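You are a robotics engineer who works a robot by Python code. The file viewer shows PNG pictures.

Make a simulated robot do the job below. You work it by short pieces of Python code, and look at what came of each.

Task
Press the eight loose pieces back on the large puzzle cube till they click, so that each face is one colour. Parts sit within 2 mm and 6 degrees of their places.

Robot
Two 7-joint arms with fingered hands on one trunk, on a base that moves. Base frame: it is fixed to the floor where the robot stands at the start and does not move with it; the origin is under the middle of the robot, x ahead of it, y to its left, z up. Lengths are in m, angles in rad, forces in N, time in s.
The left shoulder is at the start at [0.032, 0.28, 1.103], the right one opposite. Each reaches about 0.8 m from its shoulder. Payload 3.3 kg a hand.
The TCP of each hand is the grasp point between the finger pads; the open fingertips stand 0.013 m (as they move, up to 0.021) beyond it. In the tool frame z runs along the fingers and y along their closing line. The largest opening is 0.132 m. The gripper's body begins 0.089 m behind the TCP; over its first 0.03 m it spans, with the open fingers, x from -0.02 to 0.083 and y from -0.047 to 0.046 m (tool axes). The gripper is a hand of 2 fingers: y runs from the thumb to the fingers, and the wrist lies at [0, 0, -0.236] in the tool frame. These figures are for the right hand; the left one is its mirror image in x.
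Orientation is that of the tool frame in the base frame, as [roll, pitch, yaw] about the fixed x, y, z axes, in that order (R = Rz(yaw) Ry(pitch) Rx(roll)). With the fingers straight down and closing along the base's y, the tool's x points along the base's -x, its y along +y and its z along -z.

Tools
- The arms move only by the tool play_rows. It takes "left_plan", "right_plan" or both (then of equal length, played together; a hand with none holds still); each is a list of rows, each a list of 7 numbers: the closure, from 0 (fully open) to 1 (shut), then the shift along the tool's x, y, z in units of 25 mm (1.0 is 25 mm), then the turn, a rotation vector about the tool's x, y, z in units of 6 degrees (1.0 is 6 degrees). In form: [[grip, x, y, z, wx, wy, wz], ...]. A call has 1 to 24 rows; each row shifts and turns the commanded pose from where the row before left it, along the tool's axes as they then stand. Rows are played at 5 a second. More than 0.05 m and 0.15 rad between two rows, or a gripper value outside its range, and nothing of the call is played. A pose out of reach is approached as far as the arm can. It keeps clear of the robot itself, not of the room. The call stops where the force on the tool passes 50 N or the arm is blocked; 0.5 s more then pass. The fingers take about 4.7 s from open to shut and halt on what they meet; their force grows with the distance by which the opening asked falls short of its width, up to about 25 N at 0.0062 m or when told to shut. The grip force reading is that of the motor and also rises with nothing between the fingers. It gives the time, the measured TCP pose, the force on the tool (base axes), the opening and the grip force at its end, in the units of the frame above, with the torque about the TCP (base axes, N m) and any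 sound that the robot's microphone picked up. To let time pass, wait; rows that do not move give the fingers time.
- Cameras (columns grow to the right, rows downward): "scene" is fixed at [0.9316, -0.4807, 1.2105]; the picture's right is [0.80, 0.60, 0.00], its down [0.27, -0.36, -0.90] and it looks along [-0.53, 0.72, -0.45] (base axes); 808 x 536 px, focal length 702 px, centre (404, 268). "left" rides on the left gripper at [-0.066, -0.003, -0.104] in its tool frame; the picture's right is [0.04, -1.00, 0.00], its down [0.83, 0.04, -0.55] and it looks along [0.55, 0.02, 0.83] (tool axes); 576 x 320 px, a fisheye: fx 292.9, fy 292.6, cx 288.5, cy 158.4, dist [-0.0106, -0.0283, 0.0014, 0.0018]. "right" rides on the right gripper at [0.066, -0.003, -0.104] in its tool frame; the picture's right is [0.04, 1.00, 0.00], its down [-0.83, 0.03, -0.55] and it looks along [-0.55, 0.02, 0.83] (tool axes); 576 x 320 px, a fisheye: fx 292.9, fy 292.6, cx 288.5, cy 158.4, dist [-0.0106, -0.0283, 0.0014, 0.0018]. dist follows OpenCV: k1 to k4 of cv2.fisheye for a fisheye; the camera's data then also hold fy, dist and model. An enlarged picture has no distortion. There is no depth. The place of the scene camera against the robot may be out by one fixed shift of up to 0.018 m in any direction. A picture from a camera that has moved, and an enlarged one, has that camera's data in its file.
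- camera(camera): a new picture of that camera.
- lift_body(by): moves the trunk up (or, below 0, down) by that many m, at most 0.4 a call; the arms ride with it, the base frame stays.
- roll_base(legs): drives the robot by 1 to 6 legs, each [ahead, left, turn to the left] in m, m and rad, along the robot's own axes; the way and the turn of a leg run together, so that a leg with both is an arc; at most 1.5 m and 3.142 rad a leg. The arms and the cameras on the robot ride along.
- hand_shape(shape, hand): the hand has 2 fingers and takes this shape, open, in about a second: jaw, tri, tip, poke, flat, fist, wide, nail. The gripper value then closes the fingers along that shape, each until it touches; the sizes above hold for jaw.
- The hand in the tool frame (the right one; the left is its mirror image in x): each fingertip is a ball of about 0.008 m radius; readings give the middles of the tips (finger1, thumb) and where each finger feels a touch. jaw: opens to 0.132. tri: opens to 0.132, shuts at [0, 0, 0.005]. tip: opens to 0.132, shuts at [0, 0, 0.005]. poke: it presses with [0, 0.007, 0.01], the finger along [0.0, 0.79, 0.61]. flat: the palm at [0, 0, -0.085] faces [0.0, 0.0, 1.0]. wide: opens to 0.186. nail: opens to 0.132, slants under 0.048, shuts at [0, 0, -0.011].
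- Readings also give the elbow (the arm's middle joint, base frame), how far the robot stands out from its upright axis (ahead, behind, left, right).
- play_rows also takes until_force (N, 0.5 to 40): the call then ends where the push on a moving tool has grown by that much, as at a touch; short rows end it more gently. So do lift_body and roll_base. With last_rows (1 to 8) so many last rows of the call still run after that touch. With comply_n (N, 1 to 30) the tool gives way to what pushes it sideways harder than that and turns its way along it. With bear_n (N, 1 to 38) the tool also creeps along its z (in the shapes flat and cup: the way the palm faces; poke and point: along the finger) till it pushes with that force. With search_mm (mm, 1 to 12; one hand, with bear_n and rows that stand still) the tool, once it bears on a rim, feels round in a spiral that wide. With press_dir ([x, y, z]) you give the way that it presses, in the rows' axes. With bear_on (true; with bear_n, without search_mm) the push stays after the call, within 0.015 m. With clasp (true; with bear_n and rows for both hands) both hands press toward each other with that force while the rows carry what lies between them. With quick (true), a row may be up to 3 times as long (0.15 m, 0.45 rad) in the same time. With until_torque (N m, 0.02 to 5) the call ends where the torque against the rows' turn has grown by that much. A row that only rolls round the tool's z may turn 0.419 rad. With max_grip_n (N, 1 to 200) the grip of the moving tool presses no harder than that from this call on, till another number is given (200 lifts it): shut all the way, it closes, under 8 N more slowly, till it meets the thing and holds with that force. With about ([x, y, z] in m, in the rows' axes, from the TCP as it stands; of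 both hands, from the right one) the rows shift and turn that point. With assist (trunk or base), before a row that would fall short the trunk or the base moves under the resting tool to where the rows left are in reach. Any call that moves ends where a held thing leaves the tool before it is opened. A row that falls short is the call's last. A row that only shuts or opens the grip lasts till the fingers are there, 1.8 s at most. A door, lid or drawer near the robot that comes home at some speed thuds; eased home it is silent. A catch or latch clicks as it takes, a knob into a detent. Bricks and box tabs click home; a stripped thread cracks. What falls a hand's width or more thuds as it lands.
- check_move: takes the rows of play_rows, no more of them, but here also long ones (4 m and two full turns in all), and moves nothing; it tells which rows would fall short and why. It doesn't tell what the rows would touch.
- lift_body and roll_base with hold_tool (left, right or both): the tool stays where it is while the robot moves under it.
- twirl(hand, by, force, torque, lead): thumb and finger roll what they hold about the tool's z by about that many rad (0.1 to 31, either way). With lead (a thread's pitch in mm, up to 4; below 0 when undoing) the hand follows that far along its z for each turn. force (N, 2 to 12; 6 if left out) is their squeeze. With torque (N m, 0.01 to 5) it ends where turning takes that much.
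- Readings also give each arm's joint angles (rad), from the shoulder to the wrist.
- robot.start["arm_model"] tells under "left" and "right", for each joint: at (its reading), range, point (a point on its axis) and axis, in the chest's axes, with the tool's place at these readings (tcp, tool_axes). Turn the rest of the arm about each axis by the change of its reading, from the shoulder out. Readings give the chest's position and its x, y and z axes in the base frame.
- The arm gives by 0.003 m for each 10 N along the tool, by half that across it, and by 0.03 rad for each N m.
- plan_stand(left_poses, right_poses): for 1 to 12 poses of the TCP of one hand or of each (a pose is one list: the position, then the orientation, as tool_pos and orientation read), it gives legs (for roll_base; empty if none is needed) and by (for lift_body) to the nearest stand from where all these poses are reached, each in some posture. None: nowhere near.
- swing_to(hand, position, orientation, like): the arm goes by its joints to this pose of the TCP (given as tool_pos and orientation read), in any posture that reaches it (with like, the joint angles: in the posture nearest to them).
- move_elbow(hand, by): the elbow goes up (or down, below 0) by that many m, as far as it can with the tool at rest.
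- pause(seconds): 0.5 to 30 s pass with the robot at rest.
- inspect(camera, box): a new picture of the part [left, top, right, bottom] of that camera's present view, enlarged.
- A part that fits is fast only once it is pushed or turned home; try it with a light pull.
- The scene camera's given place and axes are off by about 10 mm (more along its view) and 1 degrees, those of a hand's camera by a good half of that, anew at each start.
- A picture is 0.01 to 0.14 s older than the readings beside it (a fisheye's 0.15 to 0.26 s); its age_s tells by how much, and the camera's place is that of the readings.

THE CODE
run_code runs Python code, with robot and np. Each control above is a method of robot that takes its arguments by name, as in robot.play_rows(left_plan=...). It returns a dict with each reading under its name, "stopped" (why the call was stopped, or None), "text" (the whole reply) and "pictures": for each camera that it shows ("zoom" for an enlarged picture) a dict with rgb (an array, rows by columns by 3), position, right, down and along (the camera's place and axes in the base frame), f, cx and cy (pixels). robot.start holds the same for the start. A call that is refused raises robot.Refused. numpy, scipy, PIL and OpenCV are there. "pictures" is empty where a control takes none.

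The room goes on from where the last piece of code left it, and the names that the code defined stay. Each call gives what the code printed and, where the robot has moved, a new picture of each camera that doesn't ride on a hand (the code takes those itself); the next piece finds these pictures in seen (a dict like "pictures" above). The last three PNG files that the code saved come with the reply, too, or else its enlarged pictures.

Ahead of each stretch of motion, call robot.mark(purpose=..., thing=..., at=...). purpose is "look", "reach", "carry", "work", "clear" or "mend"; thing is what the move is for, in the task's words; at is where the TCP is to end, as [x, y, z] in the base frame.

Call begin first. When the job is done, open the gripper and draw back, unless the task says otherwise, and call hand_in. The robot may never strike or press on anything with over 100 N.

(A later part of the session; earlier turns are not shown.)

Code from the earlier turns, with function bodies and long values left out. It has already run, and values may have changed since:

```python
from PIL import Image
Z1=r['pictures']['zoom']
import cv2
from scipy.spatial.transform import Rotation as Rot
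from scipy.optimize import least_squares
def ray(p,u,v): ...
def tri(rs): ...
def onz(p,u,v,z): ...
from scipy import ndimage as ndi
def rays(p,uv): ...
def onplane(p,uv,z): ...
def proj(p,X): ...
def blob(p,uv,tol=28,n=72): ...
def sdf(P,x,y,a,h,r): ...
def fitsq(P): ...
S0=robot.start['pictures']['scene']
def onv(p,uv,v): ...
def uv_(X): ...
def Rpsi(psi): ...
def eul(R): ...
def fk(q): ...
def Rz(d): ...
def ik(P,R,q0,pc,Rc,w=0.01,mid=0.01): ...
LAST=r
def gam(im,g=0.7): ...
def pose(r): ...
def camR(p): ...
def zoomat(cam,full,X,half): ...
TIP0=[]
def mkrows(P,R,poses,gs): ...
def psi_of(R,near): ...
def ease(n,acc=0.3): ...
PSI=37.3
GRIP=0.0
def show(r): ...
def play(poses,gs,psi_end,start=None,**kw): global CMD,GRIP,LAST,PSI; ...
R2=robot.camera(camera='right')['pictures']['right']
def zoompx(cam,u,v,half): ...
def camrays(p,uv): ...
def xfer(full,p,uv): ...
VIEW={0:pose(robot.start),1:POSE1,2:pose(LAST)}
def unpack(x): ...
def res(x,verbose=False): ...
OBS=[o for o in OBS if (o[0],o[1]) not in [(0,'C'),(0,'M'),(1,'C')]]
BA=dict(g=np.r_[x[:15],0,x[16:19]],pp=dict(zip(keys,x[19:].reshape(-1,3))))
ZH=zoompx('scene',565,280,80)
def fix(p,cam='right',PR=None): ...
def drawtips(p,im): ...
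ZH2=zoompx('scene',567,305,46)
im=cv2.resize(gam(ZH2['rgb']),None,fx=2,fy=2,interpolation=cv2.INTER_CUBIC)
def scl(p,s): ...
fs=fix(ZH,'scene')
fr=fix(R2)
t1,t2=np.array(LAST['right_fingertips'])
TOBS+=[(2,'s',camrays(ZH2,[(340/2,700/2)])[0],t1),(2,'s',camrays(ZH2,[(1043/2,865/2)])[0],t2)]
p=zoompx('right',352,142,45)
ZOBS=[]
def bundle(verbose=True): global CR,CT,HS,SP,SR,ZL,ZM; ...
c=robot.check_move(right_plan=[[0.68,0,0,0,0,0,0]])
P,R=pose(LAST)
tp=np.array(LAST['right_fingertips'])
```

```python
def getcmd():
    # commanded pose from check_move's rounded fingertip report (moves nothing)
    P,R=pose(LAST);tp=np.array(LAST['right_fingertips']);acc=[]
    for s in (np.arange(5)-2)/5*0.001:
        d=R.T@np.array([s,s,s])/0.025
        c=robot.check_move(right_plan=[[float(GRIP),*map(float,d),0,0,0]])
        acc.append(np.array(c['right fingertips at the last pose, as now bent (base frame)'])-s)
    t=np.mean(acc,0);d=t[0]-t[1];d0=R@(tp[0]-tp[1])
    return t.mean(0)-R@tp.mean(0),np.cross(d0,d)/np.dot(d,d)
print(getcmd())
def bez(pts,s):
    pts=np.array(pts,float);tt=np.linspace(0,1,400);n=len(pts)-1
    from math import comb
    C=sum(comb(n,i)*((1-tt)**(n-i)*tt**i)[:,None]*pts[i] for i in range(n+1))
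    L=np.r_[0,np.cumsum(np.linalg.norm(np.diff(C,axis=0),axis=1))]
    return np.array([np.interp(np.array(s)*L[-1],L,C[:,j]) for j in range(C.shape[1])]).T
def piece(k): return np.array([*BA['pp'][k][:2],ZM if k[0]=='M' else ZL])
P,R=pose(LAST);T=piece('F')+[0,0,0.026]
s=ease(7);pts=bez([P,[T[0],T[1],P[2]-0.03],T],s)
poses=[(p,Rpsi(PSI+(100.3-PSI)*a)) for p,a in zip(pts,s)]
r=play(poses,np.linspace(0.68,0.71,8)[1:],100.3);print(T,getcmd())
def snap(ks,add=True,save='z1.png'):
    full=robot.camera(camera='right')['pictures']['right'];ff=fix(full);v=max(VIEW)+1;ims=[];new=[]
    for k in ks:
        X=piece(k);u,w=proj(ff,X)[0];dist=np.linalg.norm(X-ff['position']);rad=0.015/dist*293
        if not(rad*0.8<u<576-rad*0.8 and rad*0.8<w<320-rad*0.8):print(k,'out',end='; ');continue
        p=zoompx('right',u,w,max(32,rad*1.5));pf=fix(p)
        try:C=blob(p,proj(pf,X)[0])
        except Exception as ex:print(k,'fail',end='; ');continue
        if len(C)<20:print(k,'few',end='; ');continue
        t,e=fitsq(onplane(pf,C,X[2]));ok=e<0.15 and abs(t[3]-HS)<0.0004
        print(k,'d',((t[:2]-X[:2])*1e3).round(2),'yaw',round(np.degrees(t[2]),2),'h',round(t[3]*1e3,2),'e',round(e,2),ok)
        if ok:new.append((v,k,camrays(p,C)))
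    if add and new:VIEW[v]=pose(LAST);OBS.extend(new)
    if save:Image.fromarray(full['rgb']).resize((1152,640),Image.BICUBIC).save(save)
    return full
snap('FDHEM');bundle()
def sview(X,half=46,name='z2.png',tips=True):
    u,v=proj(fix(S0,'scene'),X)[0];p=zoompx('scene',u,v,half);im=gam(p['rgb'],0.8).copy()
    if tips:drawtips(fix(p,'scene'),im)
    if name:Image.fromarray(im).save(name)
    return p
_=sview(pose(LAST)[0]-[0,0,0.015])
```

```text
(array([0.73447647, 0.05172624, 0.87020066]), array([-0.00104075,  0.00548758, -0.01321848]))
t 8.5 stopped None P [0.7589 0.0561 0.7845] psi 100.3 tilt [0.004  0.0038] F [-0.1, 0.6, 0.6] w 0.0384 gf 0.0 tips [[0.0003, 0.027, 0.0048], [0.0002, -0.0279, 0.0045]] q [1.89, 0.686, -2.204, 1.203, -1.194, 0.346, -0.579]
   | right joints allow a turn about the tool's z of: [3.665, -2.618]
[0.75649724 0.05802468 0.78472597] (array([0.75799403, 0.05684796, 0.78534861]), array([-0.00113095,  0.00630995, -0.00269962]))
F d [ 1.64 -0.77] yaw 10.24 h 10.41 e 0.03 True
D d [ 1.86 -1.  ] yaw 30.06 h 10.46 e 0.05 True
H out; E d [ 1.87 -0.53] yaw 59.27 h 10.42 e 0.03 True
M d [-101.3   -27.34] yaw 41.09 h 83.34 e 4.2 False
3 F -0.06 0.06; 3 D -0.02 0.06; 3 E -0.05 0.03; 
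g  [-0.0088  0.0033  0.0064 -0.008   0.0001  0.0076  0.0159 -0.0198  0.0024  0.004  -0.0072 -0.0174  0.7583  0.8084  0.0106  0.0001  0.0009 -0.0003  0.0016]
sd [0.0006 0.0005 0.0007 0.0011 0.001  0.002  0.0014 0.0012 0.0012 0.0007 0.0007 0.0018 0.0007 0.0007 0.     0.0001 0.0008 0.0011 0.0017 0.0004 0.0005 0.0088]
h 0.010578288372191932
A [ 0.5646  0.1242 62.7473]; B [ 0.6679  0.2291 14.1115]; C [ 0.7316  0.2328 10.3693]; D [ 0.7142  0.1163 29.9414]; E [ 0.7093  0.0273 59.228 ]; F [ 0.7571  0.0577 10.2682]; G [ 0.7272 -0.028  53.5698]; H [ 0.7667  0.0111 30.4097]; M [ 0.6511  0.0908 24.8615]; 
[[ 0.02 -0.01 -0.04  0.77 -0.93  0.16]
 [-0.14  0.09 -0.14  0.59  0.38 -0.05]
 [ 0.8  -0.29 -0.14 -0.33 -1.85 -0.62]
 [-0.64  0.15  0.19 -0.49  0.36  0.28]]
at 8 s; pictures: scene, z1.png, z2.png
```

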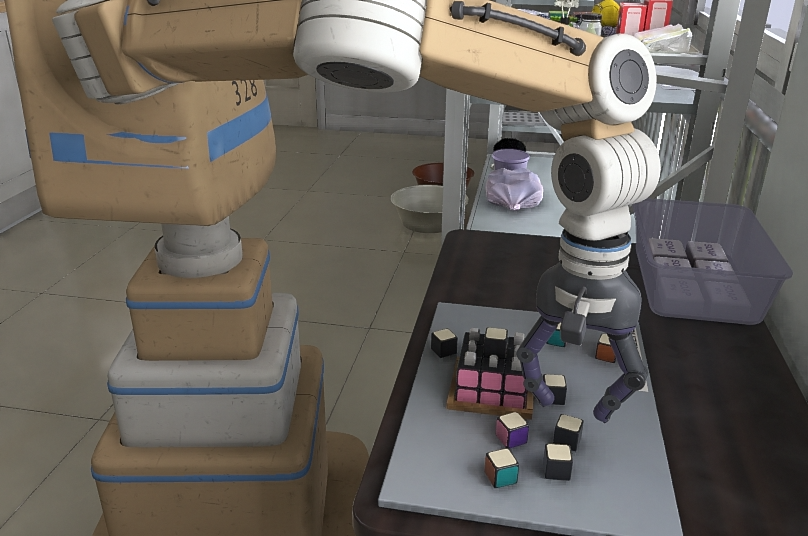

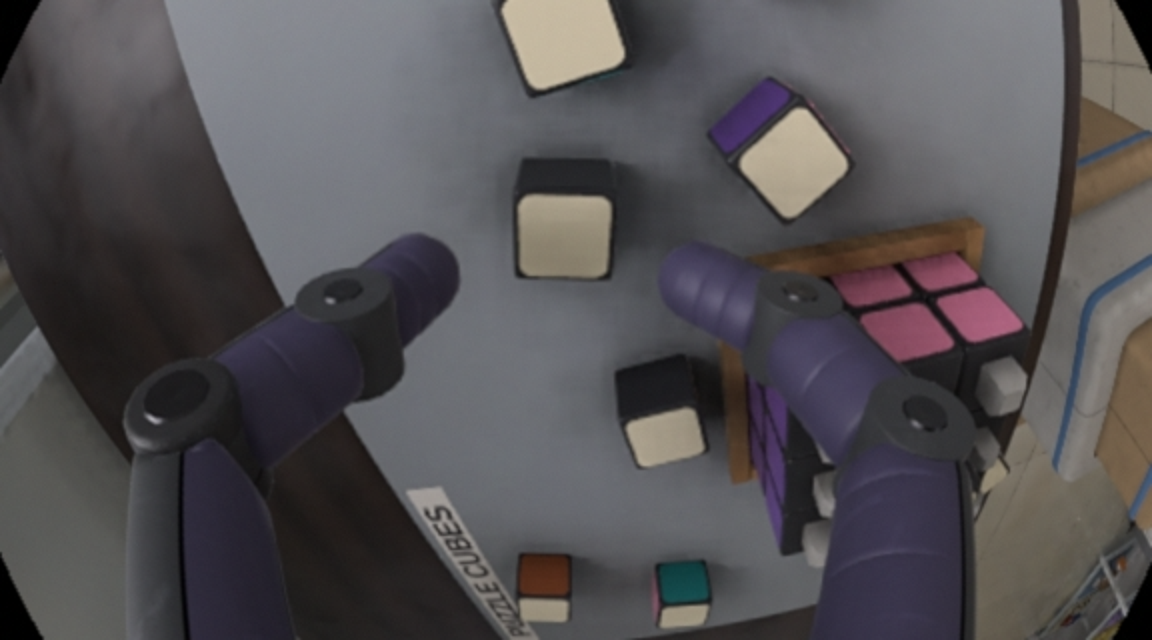

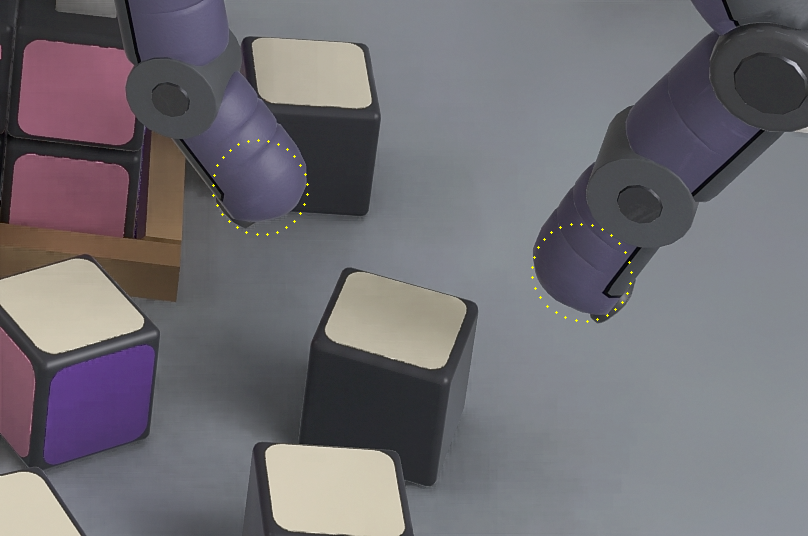

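```python
import inspect as _i
def cur():
    v=max(VIEW);P,R=pose(LAST)
    if np.allclose(VIEW[v][0],P) and v in BA['dv']:
        d=BA['dv'][v];return P+d[:3],Rot.from_rotvec(d[3:]).as_matrix()@R
    return P,R
from scipy.spatial.transform import Slerp
def line(P,R,T,RT,n):
    s=ease(n);sl=Slerp([0,1],Rot.from_matrix([R,RT]))
    return [(P+(T-P)*a,sl(min(a,1)).as_matrix()) for a in s]
P,R=cur();T=piece('F')+[0.0003,0,-0.0025]
poses=line(P,R,T,Rpsi(100.27),4);poses+= [poses[-1]]*2
r=play(poses,[0.71,0.72,0.73,0.74,1,1],100.27,start=(P,R),max_grip_n=15);print(T)
def held(save='z1.png'):
    # pose of the held piece's top in the tool frame
    p=zoompx('right',280,150,62);q=fix(p,PR=(np.zeros(3),np.eye(3)))
    C=blob(p,proj(q,[0,0,-0.001])[0],n=120);D=rays(q,C);o=q['position']
    def f(t):
        Rr=Rot.from_rotvec(t[3:]).as_matrix();n=Rr[:,2];X=o+D*(((t[:3]-o)@n)/(D@n))[:,None]
        return sdf((X-t[:3])@Rr,0,0,0,HS-0.00006,0.305*HS+BA['g'][15])*1e3
    s=least_squares(f,np.zeros(6),x_scale=[1e-3]*3+[.02]*3,loss='soft_l1',f_scale=0.1)
    print('held top mm',(s.x[:3]*1e3).round(2),'rot deg',np.degrees(s.x[3:]).round(2),'e',s.fun.std().round(3))
    im=gam(p['rgb'],0.8).copy()
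    for c in C: cv2.circle(im,(int(round(c[0])),int(round(c[1]))),1,(255,0,0),-1)
    if save:Image.fromarray(drawtips(fix(p),im)).save(save)
    return s.x[:3],Rot.from_rotvec(s.x[3:]).as_matrix()
HP=held();_=sview(pose(LAST)[0]-[0,0,0.005])
```

```text
t 11.0 stopped None P [0.7578 0.058  0.7567] psi 100.36 tilt [-0.0004 -0.0011] F [0.6, 0.0, 0.6] w 0.0224 gf 15.3 tips [[-0.0008, 0.0165, 0.0037], [0.0009, -0.0176, 0.004]] q [1.813, 0.672, -2.201, 1.176, -1.138, 0.321, -0.572]
   | right_mean force: [-0.44, 0.36, -0.29]
   | right_touch: [[0.0003, 0.0122, 0.0038], [-0.0003, -0.0127, 0.0041]]
   | right joints allow a turn about the tool's z of: [3.665, -2.618]
[0.75739705 0.05769894 0.75583178]
held top mm [ 0.45  0.23 -2.28] rot deg [-2.07 -1.31 -0.58] e 1.586
at 11 s; pictures: scene, z1.png, z2.png
```

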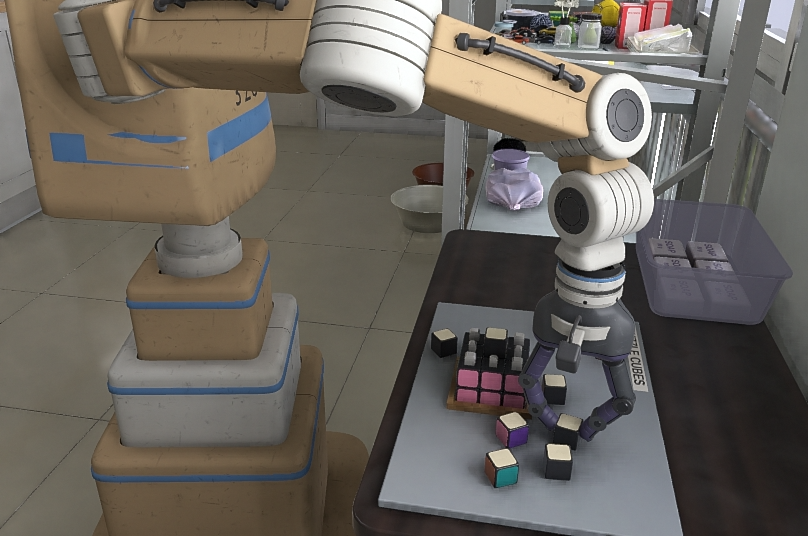

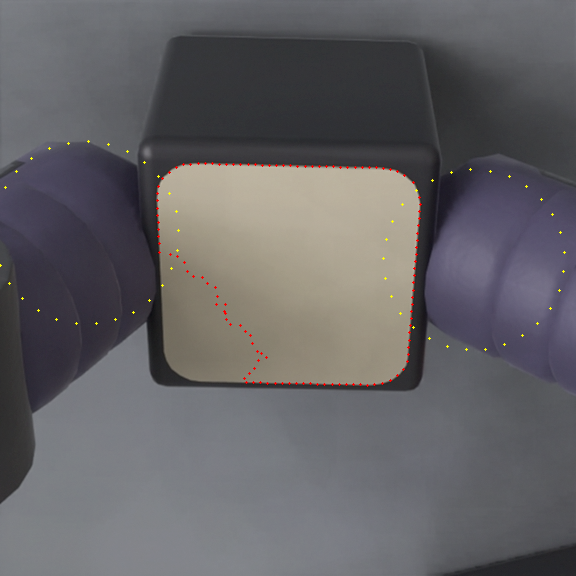

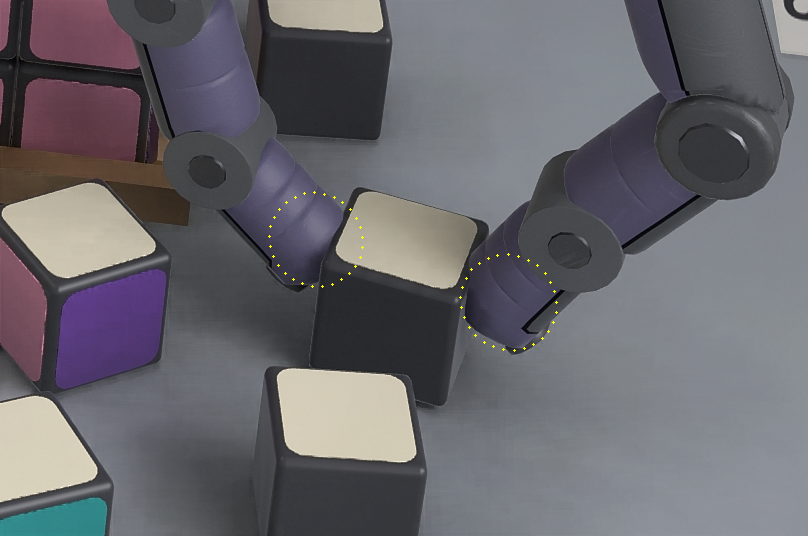

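```python
blob0=blob
def blob(p,uv,n=72):
    im=p['rgb'].astype(float); g=ndi.gaussian_filter(im,(1,1,0))
    u,v=int(round(uv[0])),int(round(uv[1]))
    c=np.median(g[v-2:v+3,u-2:u+3].reshape(-1,3),0)
    Lg=g.sum(2)+1e-6;m=(np.linalg.norm(g/Lg[...,None]-c/c.sum(),axis=2)<0.03)&(Lg>0.6*c.sum())
    m=ndi.binary_opening(m,iterations=2)
    lab,_=ndi.label(m)
    if lab[v,u]==0: raise ValueError('no blob')
    m=ndi.binary_fill_holes(lab==lab[v,u])
    cs,_=cv2.findContours(m.astype(np.uint8),cv2.RETR_EXTERNAL,cv2.CHAIN_APPROX_NONE)
    C=max(cs,key=len)[:,0,:].astype(float)
    Cs=ndi.gaussian_filter1d(C,2.5,axis=0,mode='wrap')
    T=np.roll(Cs,-1,0)-np.roll(Cs,1,0);T/=np.linalg.norm(T,axis=1,keepdims=True)+1e-9
    N=np.c_[T[:,1],-T[:,0]]
    if np.mean(np.sum(N*(Cs-Cs.mean(0)),1))<0:N=-N
    L=ndi.gaussian_filter(im.mean(2),0.8)
    s=np.arange(-4,5.01,0.1);out=[]
    for i in np.linspace(0,len(Cs),n,endpoint=False).astype(int):
        P=Cs[i]+s[:,None]*N[i]
        if P[:,0].min()<1 or P[:,1].min()<1 or P[:,0].max()>im.shape[1]-2 or P[:,1].max()>im.shape[0]-2: continue
        pr=ndi.map_coordinates(L,[P[:,1],P[:,0]],order=1)
        gr=-ndi.gaussian_filter1d(np.gradient(pr),5)
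        out.append(P[np.argmax(gr)])
    return np.array(out)
HP=held(None)
PITCH=24.18/10.185*HS;print('pitch',PITCH)
def cube():
    x,y,a=BA['pp'][MK];return np.array([x,y,ZM]),np.array([np.cos(a),np.sin(a),0]),np.array([-np.sin(a),np.cos(a),0]),np.degrees(a)
MK='M'
def slot(i,j):
    M,U,V,a=cube();return M+PITCH*(i*U+j*V)
def sstep(x,a=0,b=1):
    x=np.clip((np.asarray(x)-a)/(b-a),0,1);return x*x*(3-2*x)
M,U,V,a=cube();P,R=pose(LAST)
T=slot(1,0)+0.0005*U+[0,0,0.029]-Rpsi(a)@HP[0]
n=15;s=ease(n);pts=bez([P,P+[0,0,0.07],T+(P-T)*[0.3,0.3,0]+[0,0,0.015],T],s)
ys=np.r_[0,ease(n-1,0.25)]
poses=[(p,Rpsi(PSI+(a-PSI)*y)) for p,y in zip(pts,ys)]
robot.mark(purpose='carry',thing='purple edge piece',at=(slot(1,0)+[0,0,0.002]).round(4).tolist())
r=play(poses,[1]*n,a);print(T)
snap('MDEBCHG',save='z3.png');HP=held()
_=sview(slot(1,0))
```

```text
held top mm [ 1.24  0.09 -3.72] rot deg [-0.17 -0.34  0.06] e 0.023
pitch 0.025113697873303968
t 14.5 stopped None P [0.6756 0.1027 0.833 ] psi 24.84 tilt [-0.0039 -0.0011] F [0.9, 0.8, 0.1] w 0.0223 gf 15.1 tips [[-0.0008, 0.0165, 0.0037], [0.0009, -0.0176, 0.004]] q [2.032, 0.675, -2.096, 1.616, -1.292, 0.298, 1.114]
   | right_touch: [[0.0003, 0.0121, 0.0038], [-0.0003, -0.0125, 0.004]]
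   | right joints allow a turn about the tool's z of: [1.92, -4.189]
[0.67549939 0.10200096 0.83363844]
M d [0.47 0.26] yaw 24.54 h 10.44 e 0.02 True
D d [3.73 5.42] yaw 24.82 h 19.32 e 0.03 False
E d [0.28 0.26] yaw 59.05 h 10.46 e 0.01 True
B d [ 0.82 -0.18] yaw 13.91 h 10.52 e 0.04 True
C d [-3.83 -5.54] yaw 25.91 h 22.92 e 6.88 False
H d [0.03 0.12] yaw 30.14 h 10.45 e 0.02 True
G d [0.07 0.36] yaw 53.37 h 10.46 e 0.01 True
held top mm [ 1.19  0.24 -3.7 ] rot deg [ 0.25 -0.2   0.1 ] e 0.025
at 14 s; pictures: scene, z3.png, z1.png, z2.png
```

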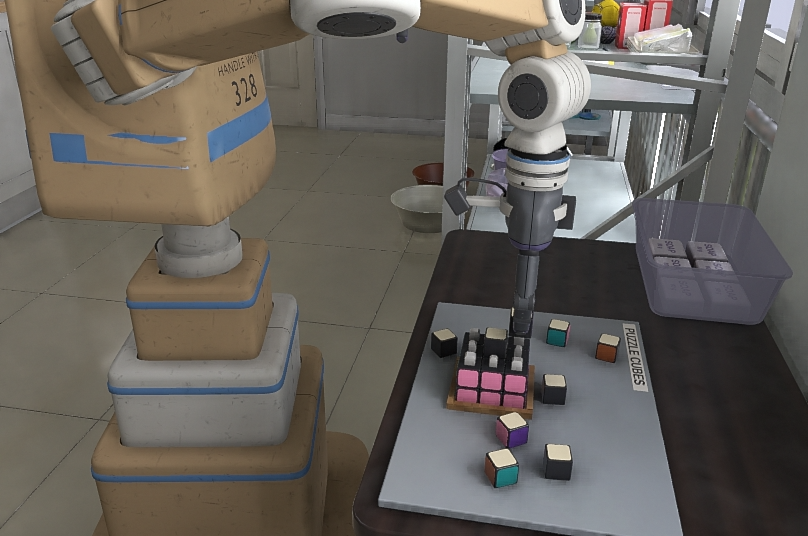

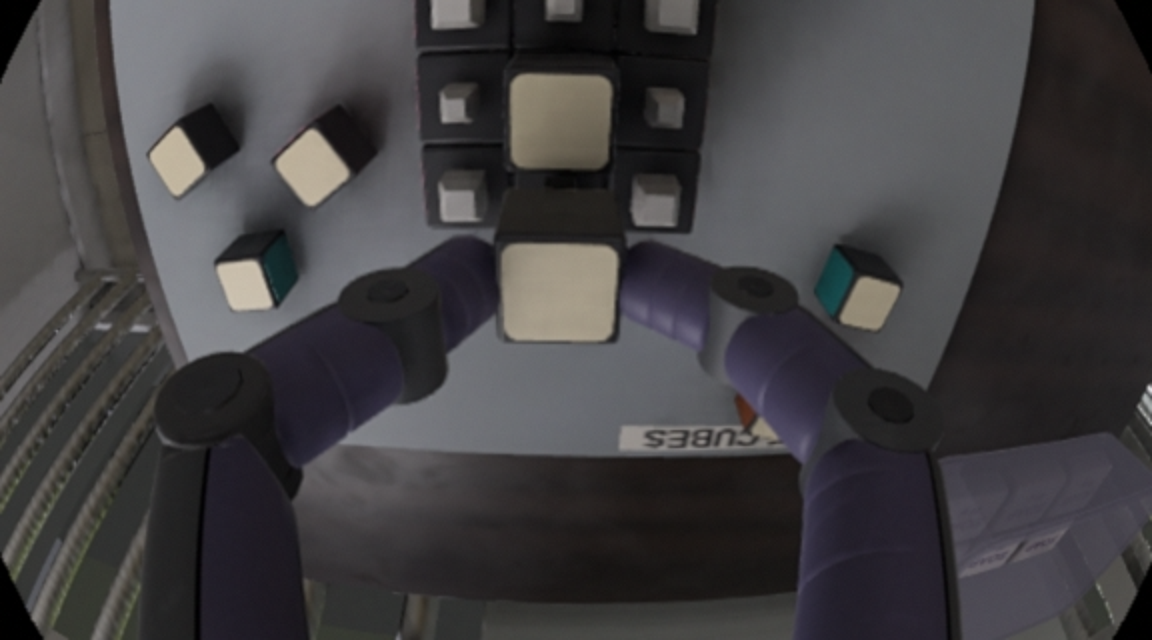

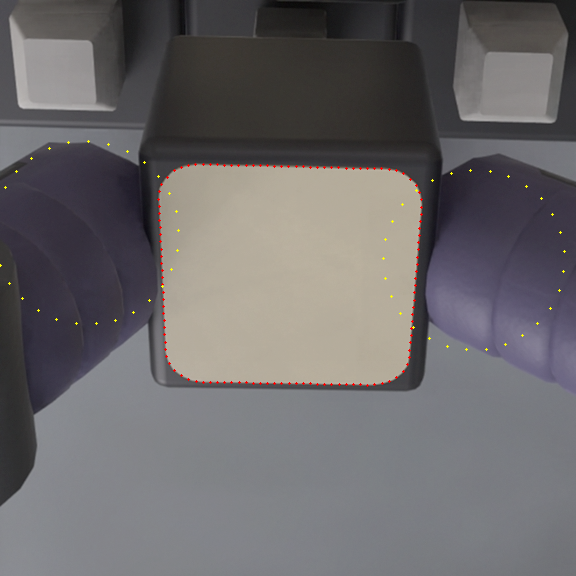

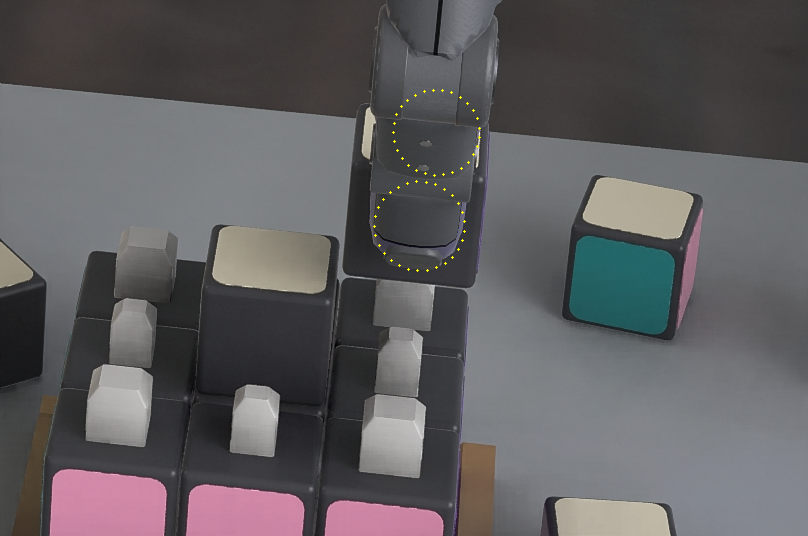

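```python
FOBS={'s':4235,0:785,1:850}
def bundle(verbose=True):
    global CT,CR,SP,SR,ZL,ZM,HS,EB
    vs=sorted({o[0] for o in OBS if o[0]!='s'});ks=sorted({o[1] for o in OBS});nk=len(ks)
    def res(x,verbose=False):
        ct,cr,sp,sr=unpack(x);zl,zm,h,dr=x[12:16];od=x[16:19];pp=x[19:19+3*nk].reshape(-1,3);dv=x[19+3*nk:-2].reshape(-1,6);eb=x[-2:];out=[]
        cams={'s':(sp,sr)};dR=Rot.from_rotvec(dv[:,3:]).as_matrix()
        for i,v in enumerate(vs):
            P,R=VIEW[v];P=P+dv[i,:3];R=dR[i]@R
            if v==0: Q=Rz(np.degrees(od[2]));P=Q@P+[od[0],od[1],0];R=Q@R
            cams[v]=(P+R@ct,R@cr)
        for v,k,d in OBS:
            o,Rr=cams[v];D=d@Rr.T;z=zm if k[0]=='M' else zl;L=(z-o[2])/D[:,2:3];X=o+D*L
            e=(sdf(X,*pp[ks.index(k)],h,0.305*h+dr)-eb[int(v=='s')]*L[:,0]/FOBS.get(v,1900))*1e3
            if verbose and (v==vs[-1] or e.std()>0.2 or verbose>1):print(v,k,round(e.mean(),2),round(e.std(),2),end='; ')
            e=e/(0.2 if v in ('s',0,1) else 0.08);out.append(np.sign(e)*np.sqrt(2*(np.sqrt(1+e*e)-1))*0.3)
        for v,c,d,t in TOBS:
            P,R=VIEW[v]
            e=np.cross(t-ct,cr@d) if c=='h' else np.cross(P+R@t-sp,sr@d)
            out.append(e/0.0015)
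        out+=[x[0:3]/0.005,x[3:6]/0.01,x[6:9]/0.012,x[9:12]/0.017,od/[0.002,0.002,0.005],[dr/0.0003],(dv/([0.0006]*3+[0.002]*3)).ravel(),[(zm-z)/s for z,s in ZOBS],eb/1.0]
        return np.concatenate(out)
    x0=np.r_[BA['g'],np.concatenate([BA['pp'][k] for k in ks]),np.concatenate([BA['dv'].get(v,np.zeros(6)) for v in vs]),EB]
    f=least_squares(res,x0,x_scale='jac',max_nfev=6);x=f.x
    sd=np.sqrt(np.diag(np.linalg.inv(f.jac.T@f.jac)))
    BA['g']=x[:19];BA['pp'].update(dict(zip(ks,x[19:19+3*nk].reshape(-1,3))));BA['dv']=dict(zip(vs,x[19+3*nk:-2].reshape(-1,6)));EB=x[-2:]
    CT,CR,SP,SR=unpack(x);ZL,ZM,HS=x[12:15]
    if verbose: res(x,verbose);print()
    print('g ',x[:19].round(4));print('sd',sd[:22].round(4));print('h',HS,'eb',EB)
    for k in ks:print(k,(BA['pp'][k]*[1,1,57.296]).round(4),end='; ')
    print()
    if verbose:print((x[19+3*nk:-2].reshape(-1,6)*1e3).round(2)[-5:])
EB=np.zeros(2)
bundle(2)
def sticker6(p,q,X0,R0,n=120):
    C=blob(p,proj(q,X0)[0],n=n);D=rays(q,C);o=q['position'];h=HS+EB[0]*np.linalg.norm(X0-o)/p['f']
    def f(t):
        Rr=Rot.from_rotvec(t[3:]).as_matrix()@R0;nn=Rr[:,2];c=X0+t[:3];X=o+D*(((c-o)@nn)/(D@nn))[:,None]
        return sdf((X-c)@Rr,0,0,0,h,0.305*HS+BA['g'][15])*1e3
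    s=least_squares(f,np.zeros(6),x_scale=[1e-3]*3+[.02]*3,loss='soft_l1',f_scale=0.05)
    return X0+s.x[:3],Rot.from_rotvec(s.x[3:]).as_matrix()@R0,s.fun.std(),C
def held(save='z1.png'):
    p=zoompx('right',280,146,50);q=fix(p,PR=(np.zeros(3),np.eye(3)))
    c,Rr,e,C=sticker6(p,q,np.array([0,0,-0.001]),np.eye(3))
    print('held top mm',(c*1e3).round(2),'rot deg',np.degrees(Rot.from_matrix(Rr).as_rotvec()).round(2),'e',round(e,3))
    if save:Image.fromarray(gam(p['rgb'],0.8)).save(save)
    return c,Rr
def rel(i,j):
    P,R=cur();M,U,V,a=cube();top=P+R@HP[0];Rp=R@HP[1];bot=top+Rp[:,2]*0.025;B=np.array([U,V,[0,0,1]])
    yaw=(psi_of(Rp,a)-a+45)%90-45
    print('top-slot',(B@(top-slot(i,j))*1e3).round(2),'bottom',(B@(bot-slot(i,j))*1e3).round(2),'yaw',round(yaw,2))
    return top,Rp
HP=held(None)
# pitch from the pink stickers in the scene camera
M,U,V,a=cube();q=fix(Z1,'scene')
for uv in [(234,340),(359,355),(486,368)]:
    C=blob0(Z1,uv);Pp=onv(q,C,-0.0378)/1e3
    t,e=fitsq(Pp[:,[0,2]]);print((t*[1e3,1e3,57.3,1e3,1e3]).round(2),round(e,3))
rel(1,0);print(getcmd())
```

```text
s A -0.04 0.06; s B 0.02 0.11; s C 0.02 0.07; s D -0.01 0.1; s E 0.01 0.1; s F -0.02 0.06; s G 0.01 0.08; s H 0.01 0.1; s M 0.03 0.09; 0 A -0.0 0.07; 0 B -0.06 0.14; 0 E 0.17 0.15; 0 F 0.01 0.12; 0 G 0.06 0.08; 0 H 0.02 0.1; 1 G -0.09 0.04; 1 E -0.01 0.14; 1 H -0.09 0.07; 1 F -0.03 0.06; 1 D -0.01 0.11; 1 M 0.09 0.13; 1 A -0.03 0.04; 1 B -0.0 0.07; 2 F -0.0 0.02; 2 E -0.0 0.02; 2 D 0.01 0.03; 2 C 0.02 0.05; 2 B 0.01 0.05; 3 F 0.0 0.03; 3 D 0.03 0.05; 3 E -0.0 0.03; 4 M -0.02 0.02; 4 E -0.01 0.02; 4 B 0.03 0.03; 4 H -0.03 0.02; 4 G -0.01 0.02; 
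g  [-0.0083  0.0031  0.0061 -0.0074 -0.0005  0.0066  0.0171 -0.0203  0.0032  0.0036 -0.0066 -0.0167  0.7587  0.8087  0.0105 -0.      0.0009  0.0001  0.0004]
sd [0.0006 0.0006 0.001  0.0011 0.0011 0.0025 0.0017 0.0014 0.0015 0.0008 0.0008 0.0024 0.0009 0.0009 0.     0.0001 0.001  0.0013 0.0021 0.0005 0.0006 0.0113]
h 0.010492842945845052 eb [0.21233709 0.37156157]
A [ 0.5647  0.1238 62.7685]; B [ 0.6681  0.2287 14.1062]; C [ 0.7319  0.2324 10.2893]; D [ 0.7145  0.1159 29.972 ]; E [ 0.7097  0.0268 59.2403]; F [ 0.7575  0.0573 10.2701]; G [ 0.7276 -0.0285 53.523 ]; H [ 0.7672  0.0106 30.3296]; M [ 0.6513  0.0905 24.7333]; 
[[ 0.08  0.01 -0.05  0.8  -1.39 -0.03]
 [-0.29  0.18 -0.46  0.4  -0.34 -0.75]
 [ 1.01 -0.34 -0.36 -0.3  -0.23 -0.82]
 [-0.65  0.2   0.13 -1.47 -0.35 -0.28]
 [-0.17 -0.15  0.49 -0.46 -0.07  1.56]]
held top mm [ 1.6   0.02 -3.99] rot deg [ 0.3  -0.2   0.07] e 0.015
[-24.93 -36.68   0.14  10.55   3.24] 0.042
[  0.12 -36.61   0.08  10.54   3.2 ] 0.043
[ 25.17 -36.54   0.08  10.55   3.21] 0.047
top-slot [ 0.28  0.86 28.83] bottom [0.26 0.73 3.83] yaw 0.13
(array([0.67512923, 0.10242451, 0.83345009]), array([-0.00813977, -0.00373713,  0.04551947]))
at 14 s; pictures: scene, 086_zoom.png
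```

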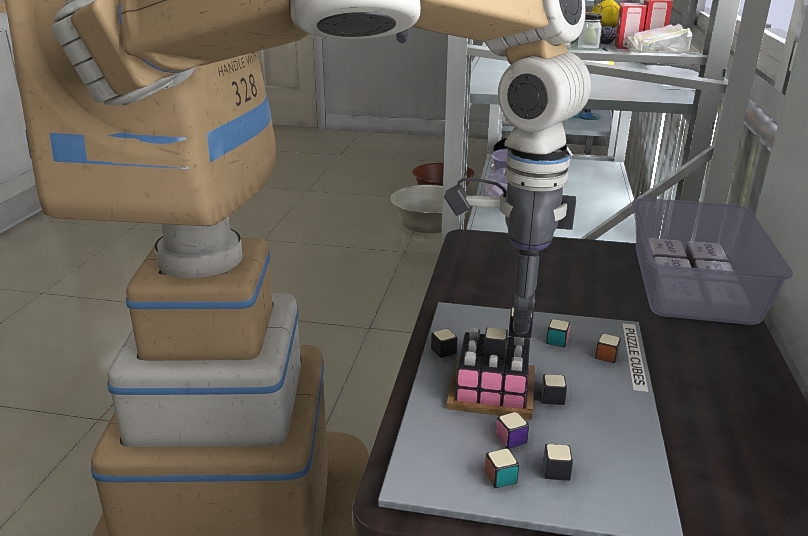

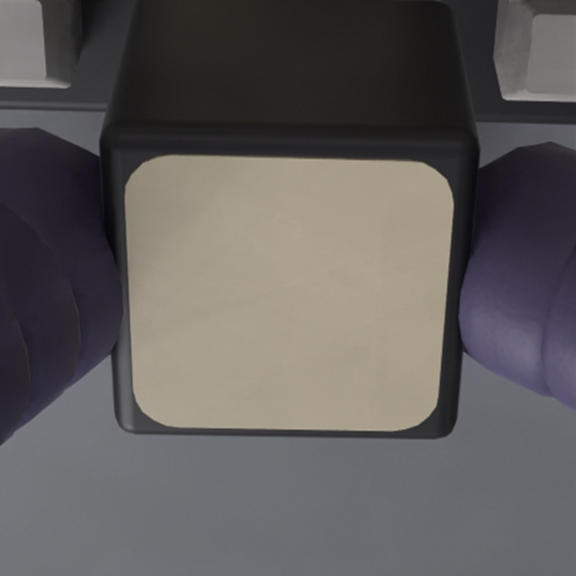

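```python
PITCH=0.0251
def lower(i,j,hs,bias=0.0003,g=1,nalign=2,**kw):
    P,R=cur();M,U,V,a=cube();ps=a+90*np.round((PSI-a)/90)
    RT=Rpsi(ps)@HP[1].T;T=slot(i,j)+bias*(i*U+j*V)-RT@HP[0]
    sl=Slerp([0,1],Rot.from_matrix([R,RT]));poses=[]
    for n,h in enumerate(hs):
        w=min(1,(n+1)/nalign);p=P+(T-P)*w;p[2]=T[2]+h*1e-3;poses.append((p,sl(w).as_matrix()))
    return play(poses,[g]*len(hs),ps,start=(P,R),**kw)
r=lower(1,0,[25,20,16,13,10.5,8,6,4],until_force=8);print(CMD[0])
def locate(ks,save='z3.png'):
    n=len(OBS);snap(ks,save=save)
    if len(OBS)==n:print('no fix');return
    v=max(VIEW);P,R=VIEW[v]
    def f(d):
        R2=Rot.from_rotvec(d[3:]).as_matrix()@R;o=P+d[:3]+R2@CT;out=[]
        for _,k,dd in OBS[n:]:
            D=dd@(R2@CR).T;L=((ZM if k[0]=='M' else ZL)-o[2])/D[:,2:3]
            e=(sdf(o+D*L,*BA['pp'][k],HS,0.305*HS+BA['g'][15])-EB[0]*L[:,0]/1900)*1e3/0.08
            out.append(np.sign(e)*np.sqrt(2*(np.sqrt(1+e*e)-1))*0.3)
        return np.concatenate(out+[d/([0.0006]*3+[0.002]*3)])
    s=least_squares(f,np.zeros(6),x_scale=1e-3);BA['dv'][v]=s.x;print('dv',(s.x*1e3).round(2),'rms',s.fun.std().round(2))
locate('MEBHG');HP=held();rel(1,0);_=sview(slot(1,0),tips=False)
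```

```text
t 16.4 stopped None P [0.6741 0.1032 0.8079] psi 24.5 tilt [0.0012 0.0023] F [-0.1, 0.0, 0.0] w 0.0224 gf 14.9 tips [[-0.0008, 0.0165, 0.0037], [0.0009, -0.0176, 0.004]] q [1.969, 0.682, -2.101, 1.616, -1.244, 0.244, 1.126]
   | right_touch: [[0.0001, 0.0121, 0.004], [0.0, -0.0116, 0.0035]]
   | right joints allow a turn about the tool's z of: [1.92, -4.189]
[0.67578878 0.10178613 0.80865765]
M d [-2.77  1.35] yaw 24.76 h 10.39 e 0.02 True
E d [-2.89  1.55] yaw 59.24 h 10.46 e 0.02 True
B d [-2.9  -0.05] yaw 14.13 h 10.44 e 0.03 True
H d [-3.07  1.63] yaw 30.37 h 10.47 e 0.02 True
G d [-2.84  1.69] yaw 53.56 h 10.48 e 0.02 True
dv [ 2.5  -1.46  0.93  2.91  0.41 -0.2 ] rms 0.3
held top mm [ 1.45  0.07 -4.09] rot deg [ 0.03  1.96 -0.02] e 0.017
top-slot [ 1.14 -0.32  4.26] bottom [  0.36  -0.22 -20.73] yaw -0.22
at 16 s; pictures: scene, z3.png, z1.png, z2.png
```

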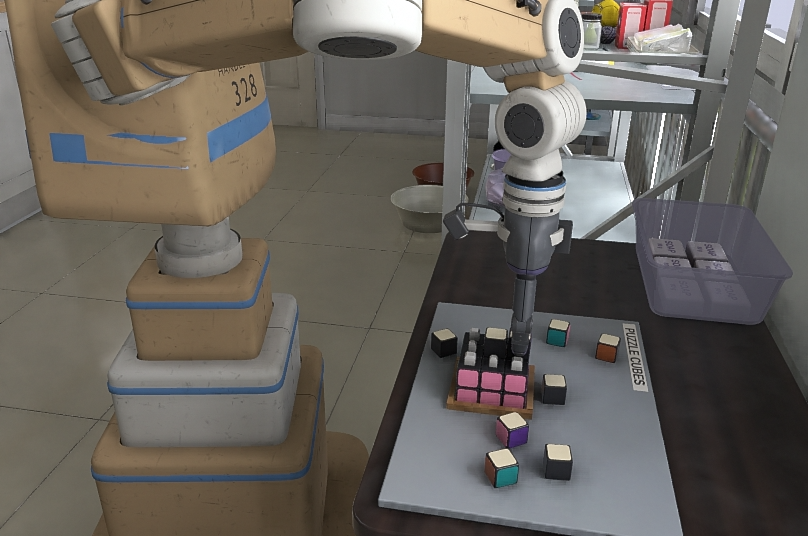

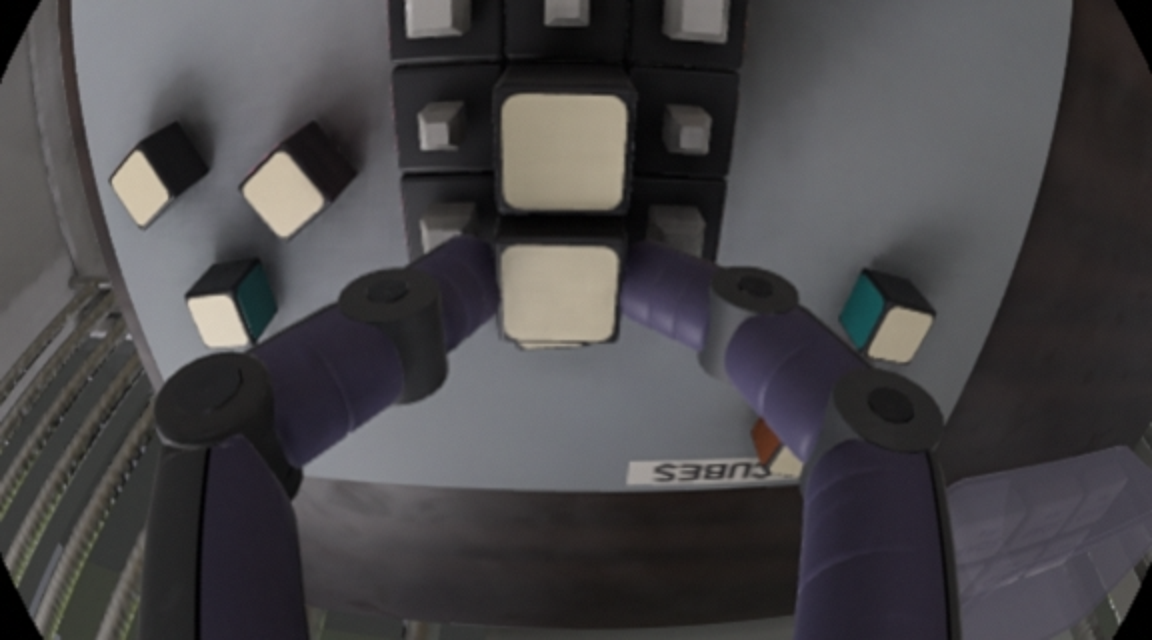

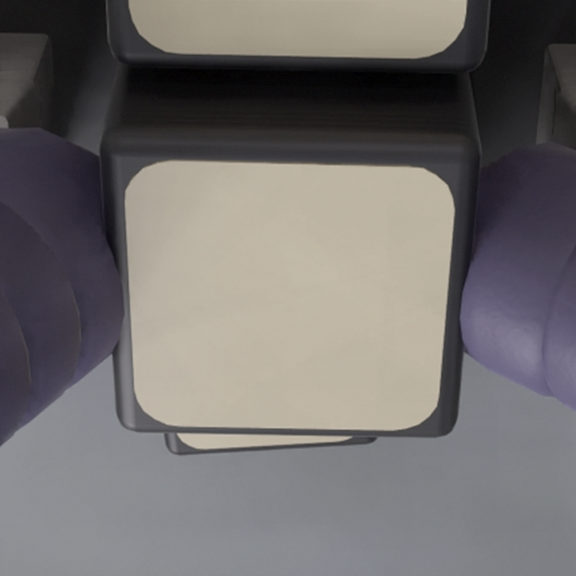

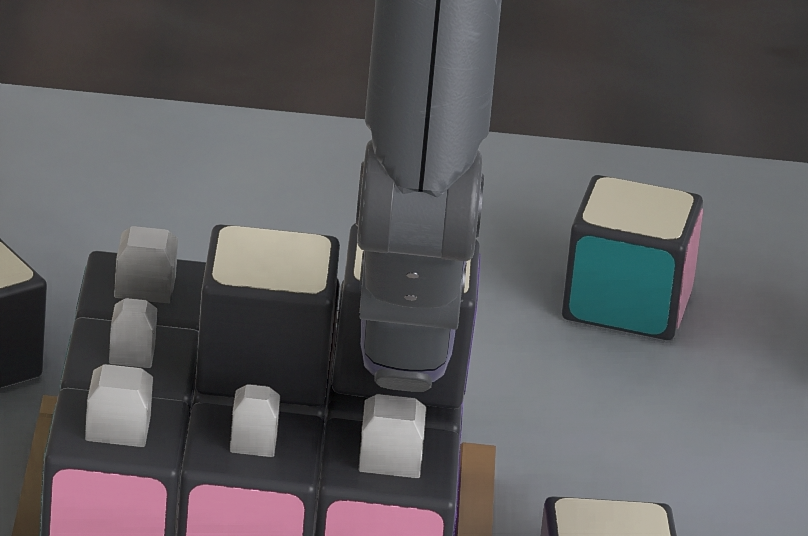

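```python
def overpress(i,j,h0):
    P,R=cur();M,U,V,a=cube();S=slot(i,j);zt=ZM+h0*1e-3+0.013+0.004;dz=zt-P[2]
    w=[0,0.3,0.7,0.95,1.05,1.05,1.0];gs=[0.765,0.765,0.78,0.83,0.89,0.95,1.0];poses=[]
    for n,x in enumerate(w):
        p=P+(S-P)*(0 if n<3 else min(1,(n-2)/2));p[2]=P[2]+dz*x;poses.append((p,R))
    robot.mark(purpose='work',thing=THING,at=(S+[0,0,0.013]).round(4).tolist())
    return play(poses,gs,PSI,start=(P,R))
THING='purple edge piece'
r=overpress(1,0,4.3);print(CMD[0])
locate('MEBHG');p=sview(slot(1,0),tips=False)
p=zoompx('right',280,110,70);Image.fromarray(gam(p['rgb'],0.8)).save('z1.png')
```

```text
t 19.7 stopped None P [0.6721 0.1018 0.8303] psi 24.5 tilt [0.0012 0.0023] F [0.0, -0.9, 0.1] w 0.0 gf 2.8 tips [[0.0, 0.006, 0.0058], [0.0003, -0.006, 0.0045]] q [2.018, 0.691, -2.079, 1.641, -1.293, 0.272, 1.134]
   | right joints allow a turn about the tool's z of: [1.92, -4.189]
[0.67407209 0.10099524 0.82995713]
M d [-0.66  0.12] yaw 24.72 h 10.51 e 0.01 True
E d [-0.49 -0.2 ] yaw 59.24 h 10.52 e 0.02 True
B d [-0.84 -0.08] yaw 14.15 h 10.53 e 0.03 True
H d [-0.26 -0.17] yaw 30.4 h 10.54 e 0.02 True
G d [-0.33 -0.46] yaw 53.62 h 10.54 e 0.02 True
dv [ 0.75 -0.14 -0.3   2.57 -0.3  -0.5 ] rms 0.16
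at 20 s; pictures: scene, z3.png, z2.png, z1.png
```

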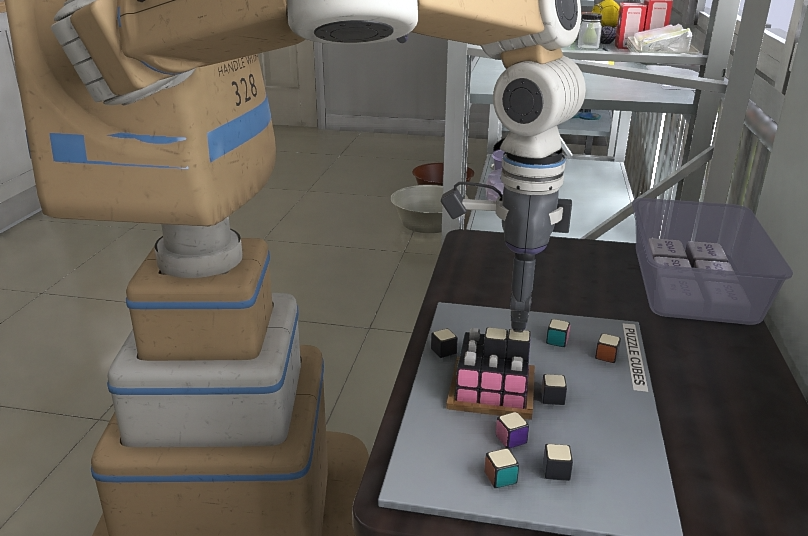

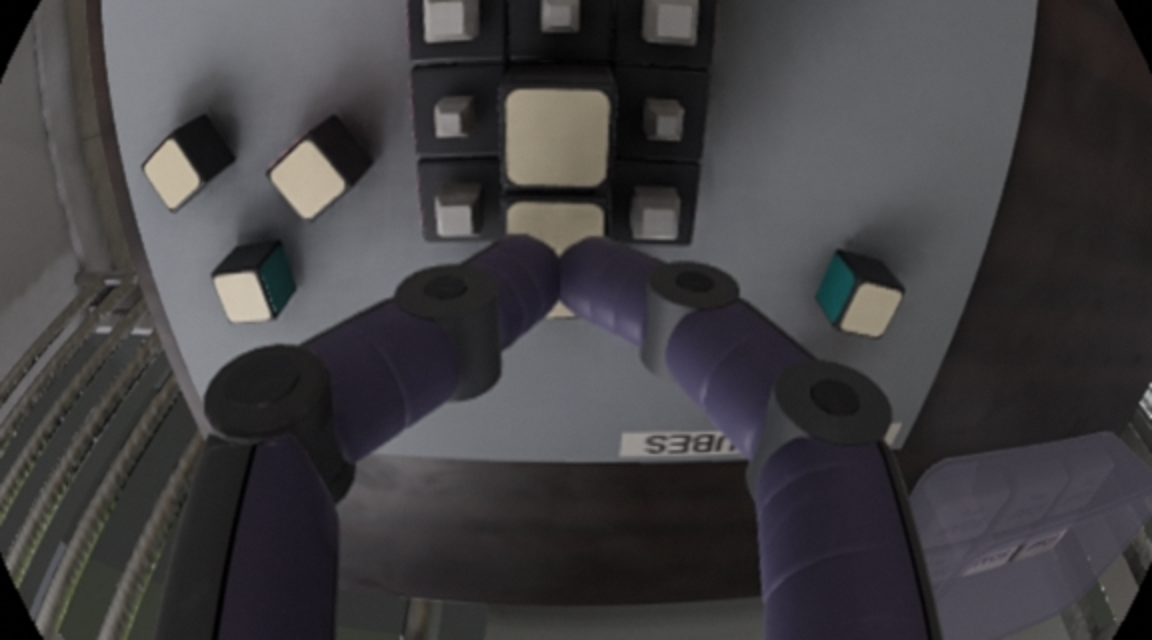

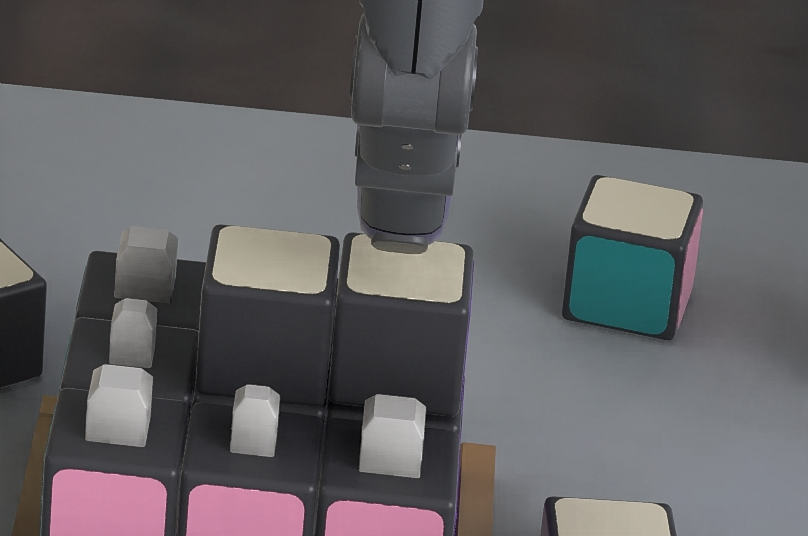

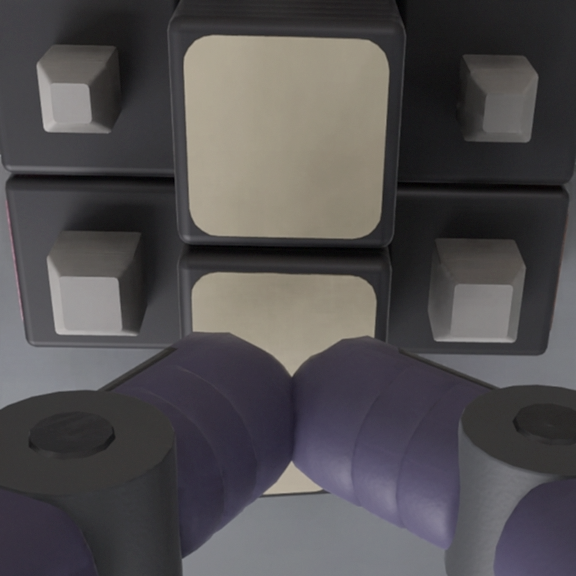

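```python
def press(i,j,force,hs):
    P,R=cur();S=slot(i,j);poses=[]
    for n,h in enumerate(hs):
        p=S.copy();p[2]=ZM+0.013+h*1e-3;poses.append((p,R))
    return play(poses,[1]*len(hs),PSI,start=(P,R),until_force=force)
r=press(1,0,15,[5,2.5,0.5,-1,-2.5,-4,-5.5,-7,-8.5]);print(r['text'])
locate('MEBHG');print(cur()[0],getcmd()[0]);p=sview(slot(1,0),tips=False)
```

```text
t 22.4 stopped stopped in row 9 (right hand): the force on the tool changed by as much as was asked; the commanded pose now lies on the row's line, as far along as the tool got P [0.6753 0.1018 0.8189] psi 24.5 tilt [0.0016 0.0014] F [-0.1, -1.8, 2.6] w 0.0 gf 15.0 tips [[-0.0005, 0.0052, 0.0043], [-0.0008, -0.0053, 0.0043]] q [1.99, 0.688, -2.082, 1.62, -1.279, 0.257, 1.121]
   | right joints allow a turn about the tool's z of: [1.92, -4.189]
   | heard: snap
   | stopped in row 9 (right hand): the force on the tool changed by as much as was asked; the commanded pose now lies on the row's line, as far along as the tool got
t: 22.4
left_tool_pos: [0.2862, 0.4172, 1.0622]
left_orientation: [3.141, -0.002, -2.491]
left_contact_force: [0.0, 0.0, 0.7]
left_torque: [-0.01, 0.0, 0.01]
left_grip_width: 0.1318
left_grip_force: 0.1
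left_shape: jaw
left_fingertips: [[0.0002, 0.0742, 0.0052], [0.0004, -0.0757, 0.0043]]
left_joint angles: [2.588, 0.3, -1.756, 1.82, -1.461, 0.909, -1.656]
left_elbow: [0.0834, 0.501, 1.33]
right_tool_pos: [0.6753, 0.1018, 0.8189]
right_orientation: [3.141, 0.002, -2.714]
right_contact_force: [-0.1, -1.8, 2.6]
right_torque: [-0.04, -0.05, 0.0]
right_grip_width: 0.0
right_grip_force: 15.0
right_shape: jaw
right_fingertips: [[-0.0005, 0.0052, 0.0043], [-0.0008, -0.0053, 0.0043]]
right_joint angles: [1.99, 0.688, -2.082, 1.62, -1.279, 0.257, 1.121]
right_elbow: [0.608, -0.0889, 1.176]
right joints allow a turn about the tool's z of: [1.92, -4.189]
trunk travel left (down, up): [-0.385, 0.376]
robot x, y, heading: [0.1311, 0.1075, 0.641]
stands out: [0.481, 0.312, 0.394, 0.522]
chest position: [0.1407, 0.1174, 1.104]
chest axes: [[0.7957, 0.6025, -0.0623], [-0.6036, 0.7973, 0.0008], [0.0501, 0.037, 0.9981]]
heard: snap
stopped in row 9 (right hand): the force on the tool changed by as much as was asked; the commanded pose now lies on the row's line, as far along as the tool got
M d [-1.24  1.13] yaw 24.8 h 10.45 e 0.02 True
E d [-1.38  1.06] yaw 59.22 h 10.47 e 0.01 True
B d [-1.37  0.54] yaw 14.14 h 10.53 e 0.03 True
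H d [-1.47  1.14] yaw 30.32 h 10.47 e 0.02 True
G d [-1.34  1.2 ] yaw 53.56 h 10.49 e 0.02 True
dv [ 1.16 -1.12  0.33  1.44 -1.02  0.03] rms 0.22
[0.67645552 0.10067514 0.81922773] [0.67338102 0.10007007 0.81889872]
at 22 s; pictures: scene, z3.png, z2.png
```

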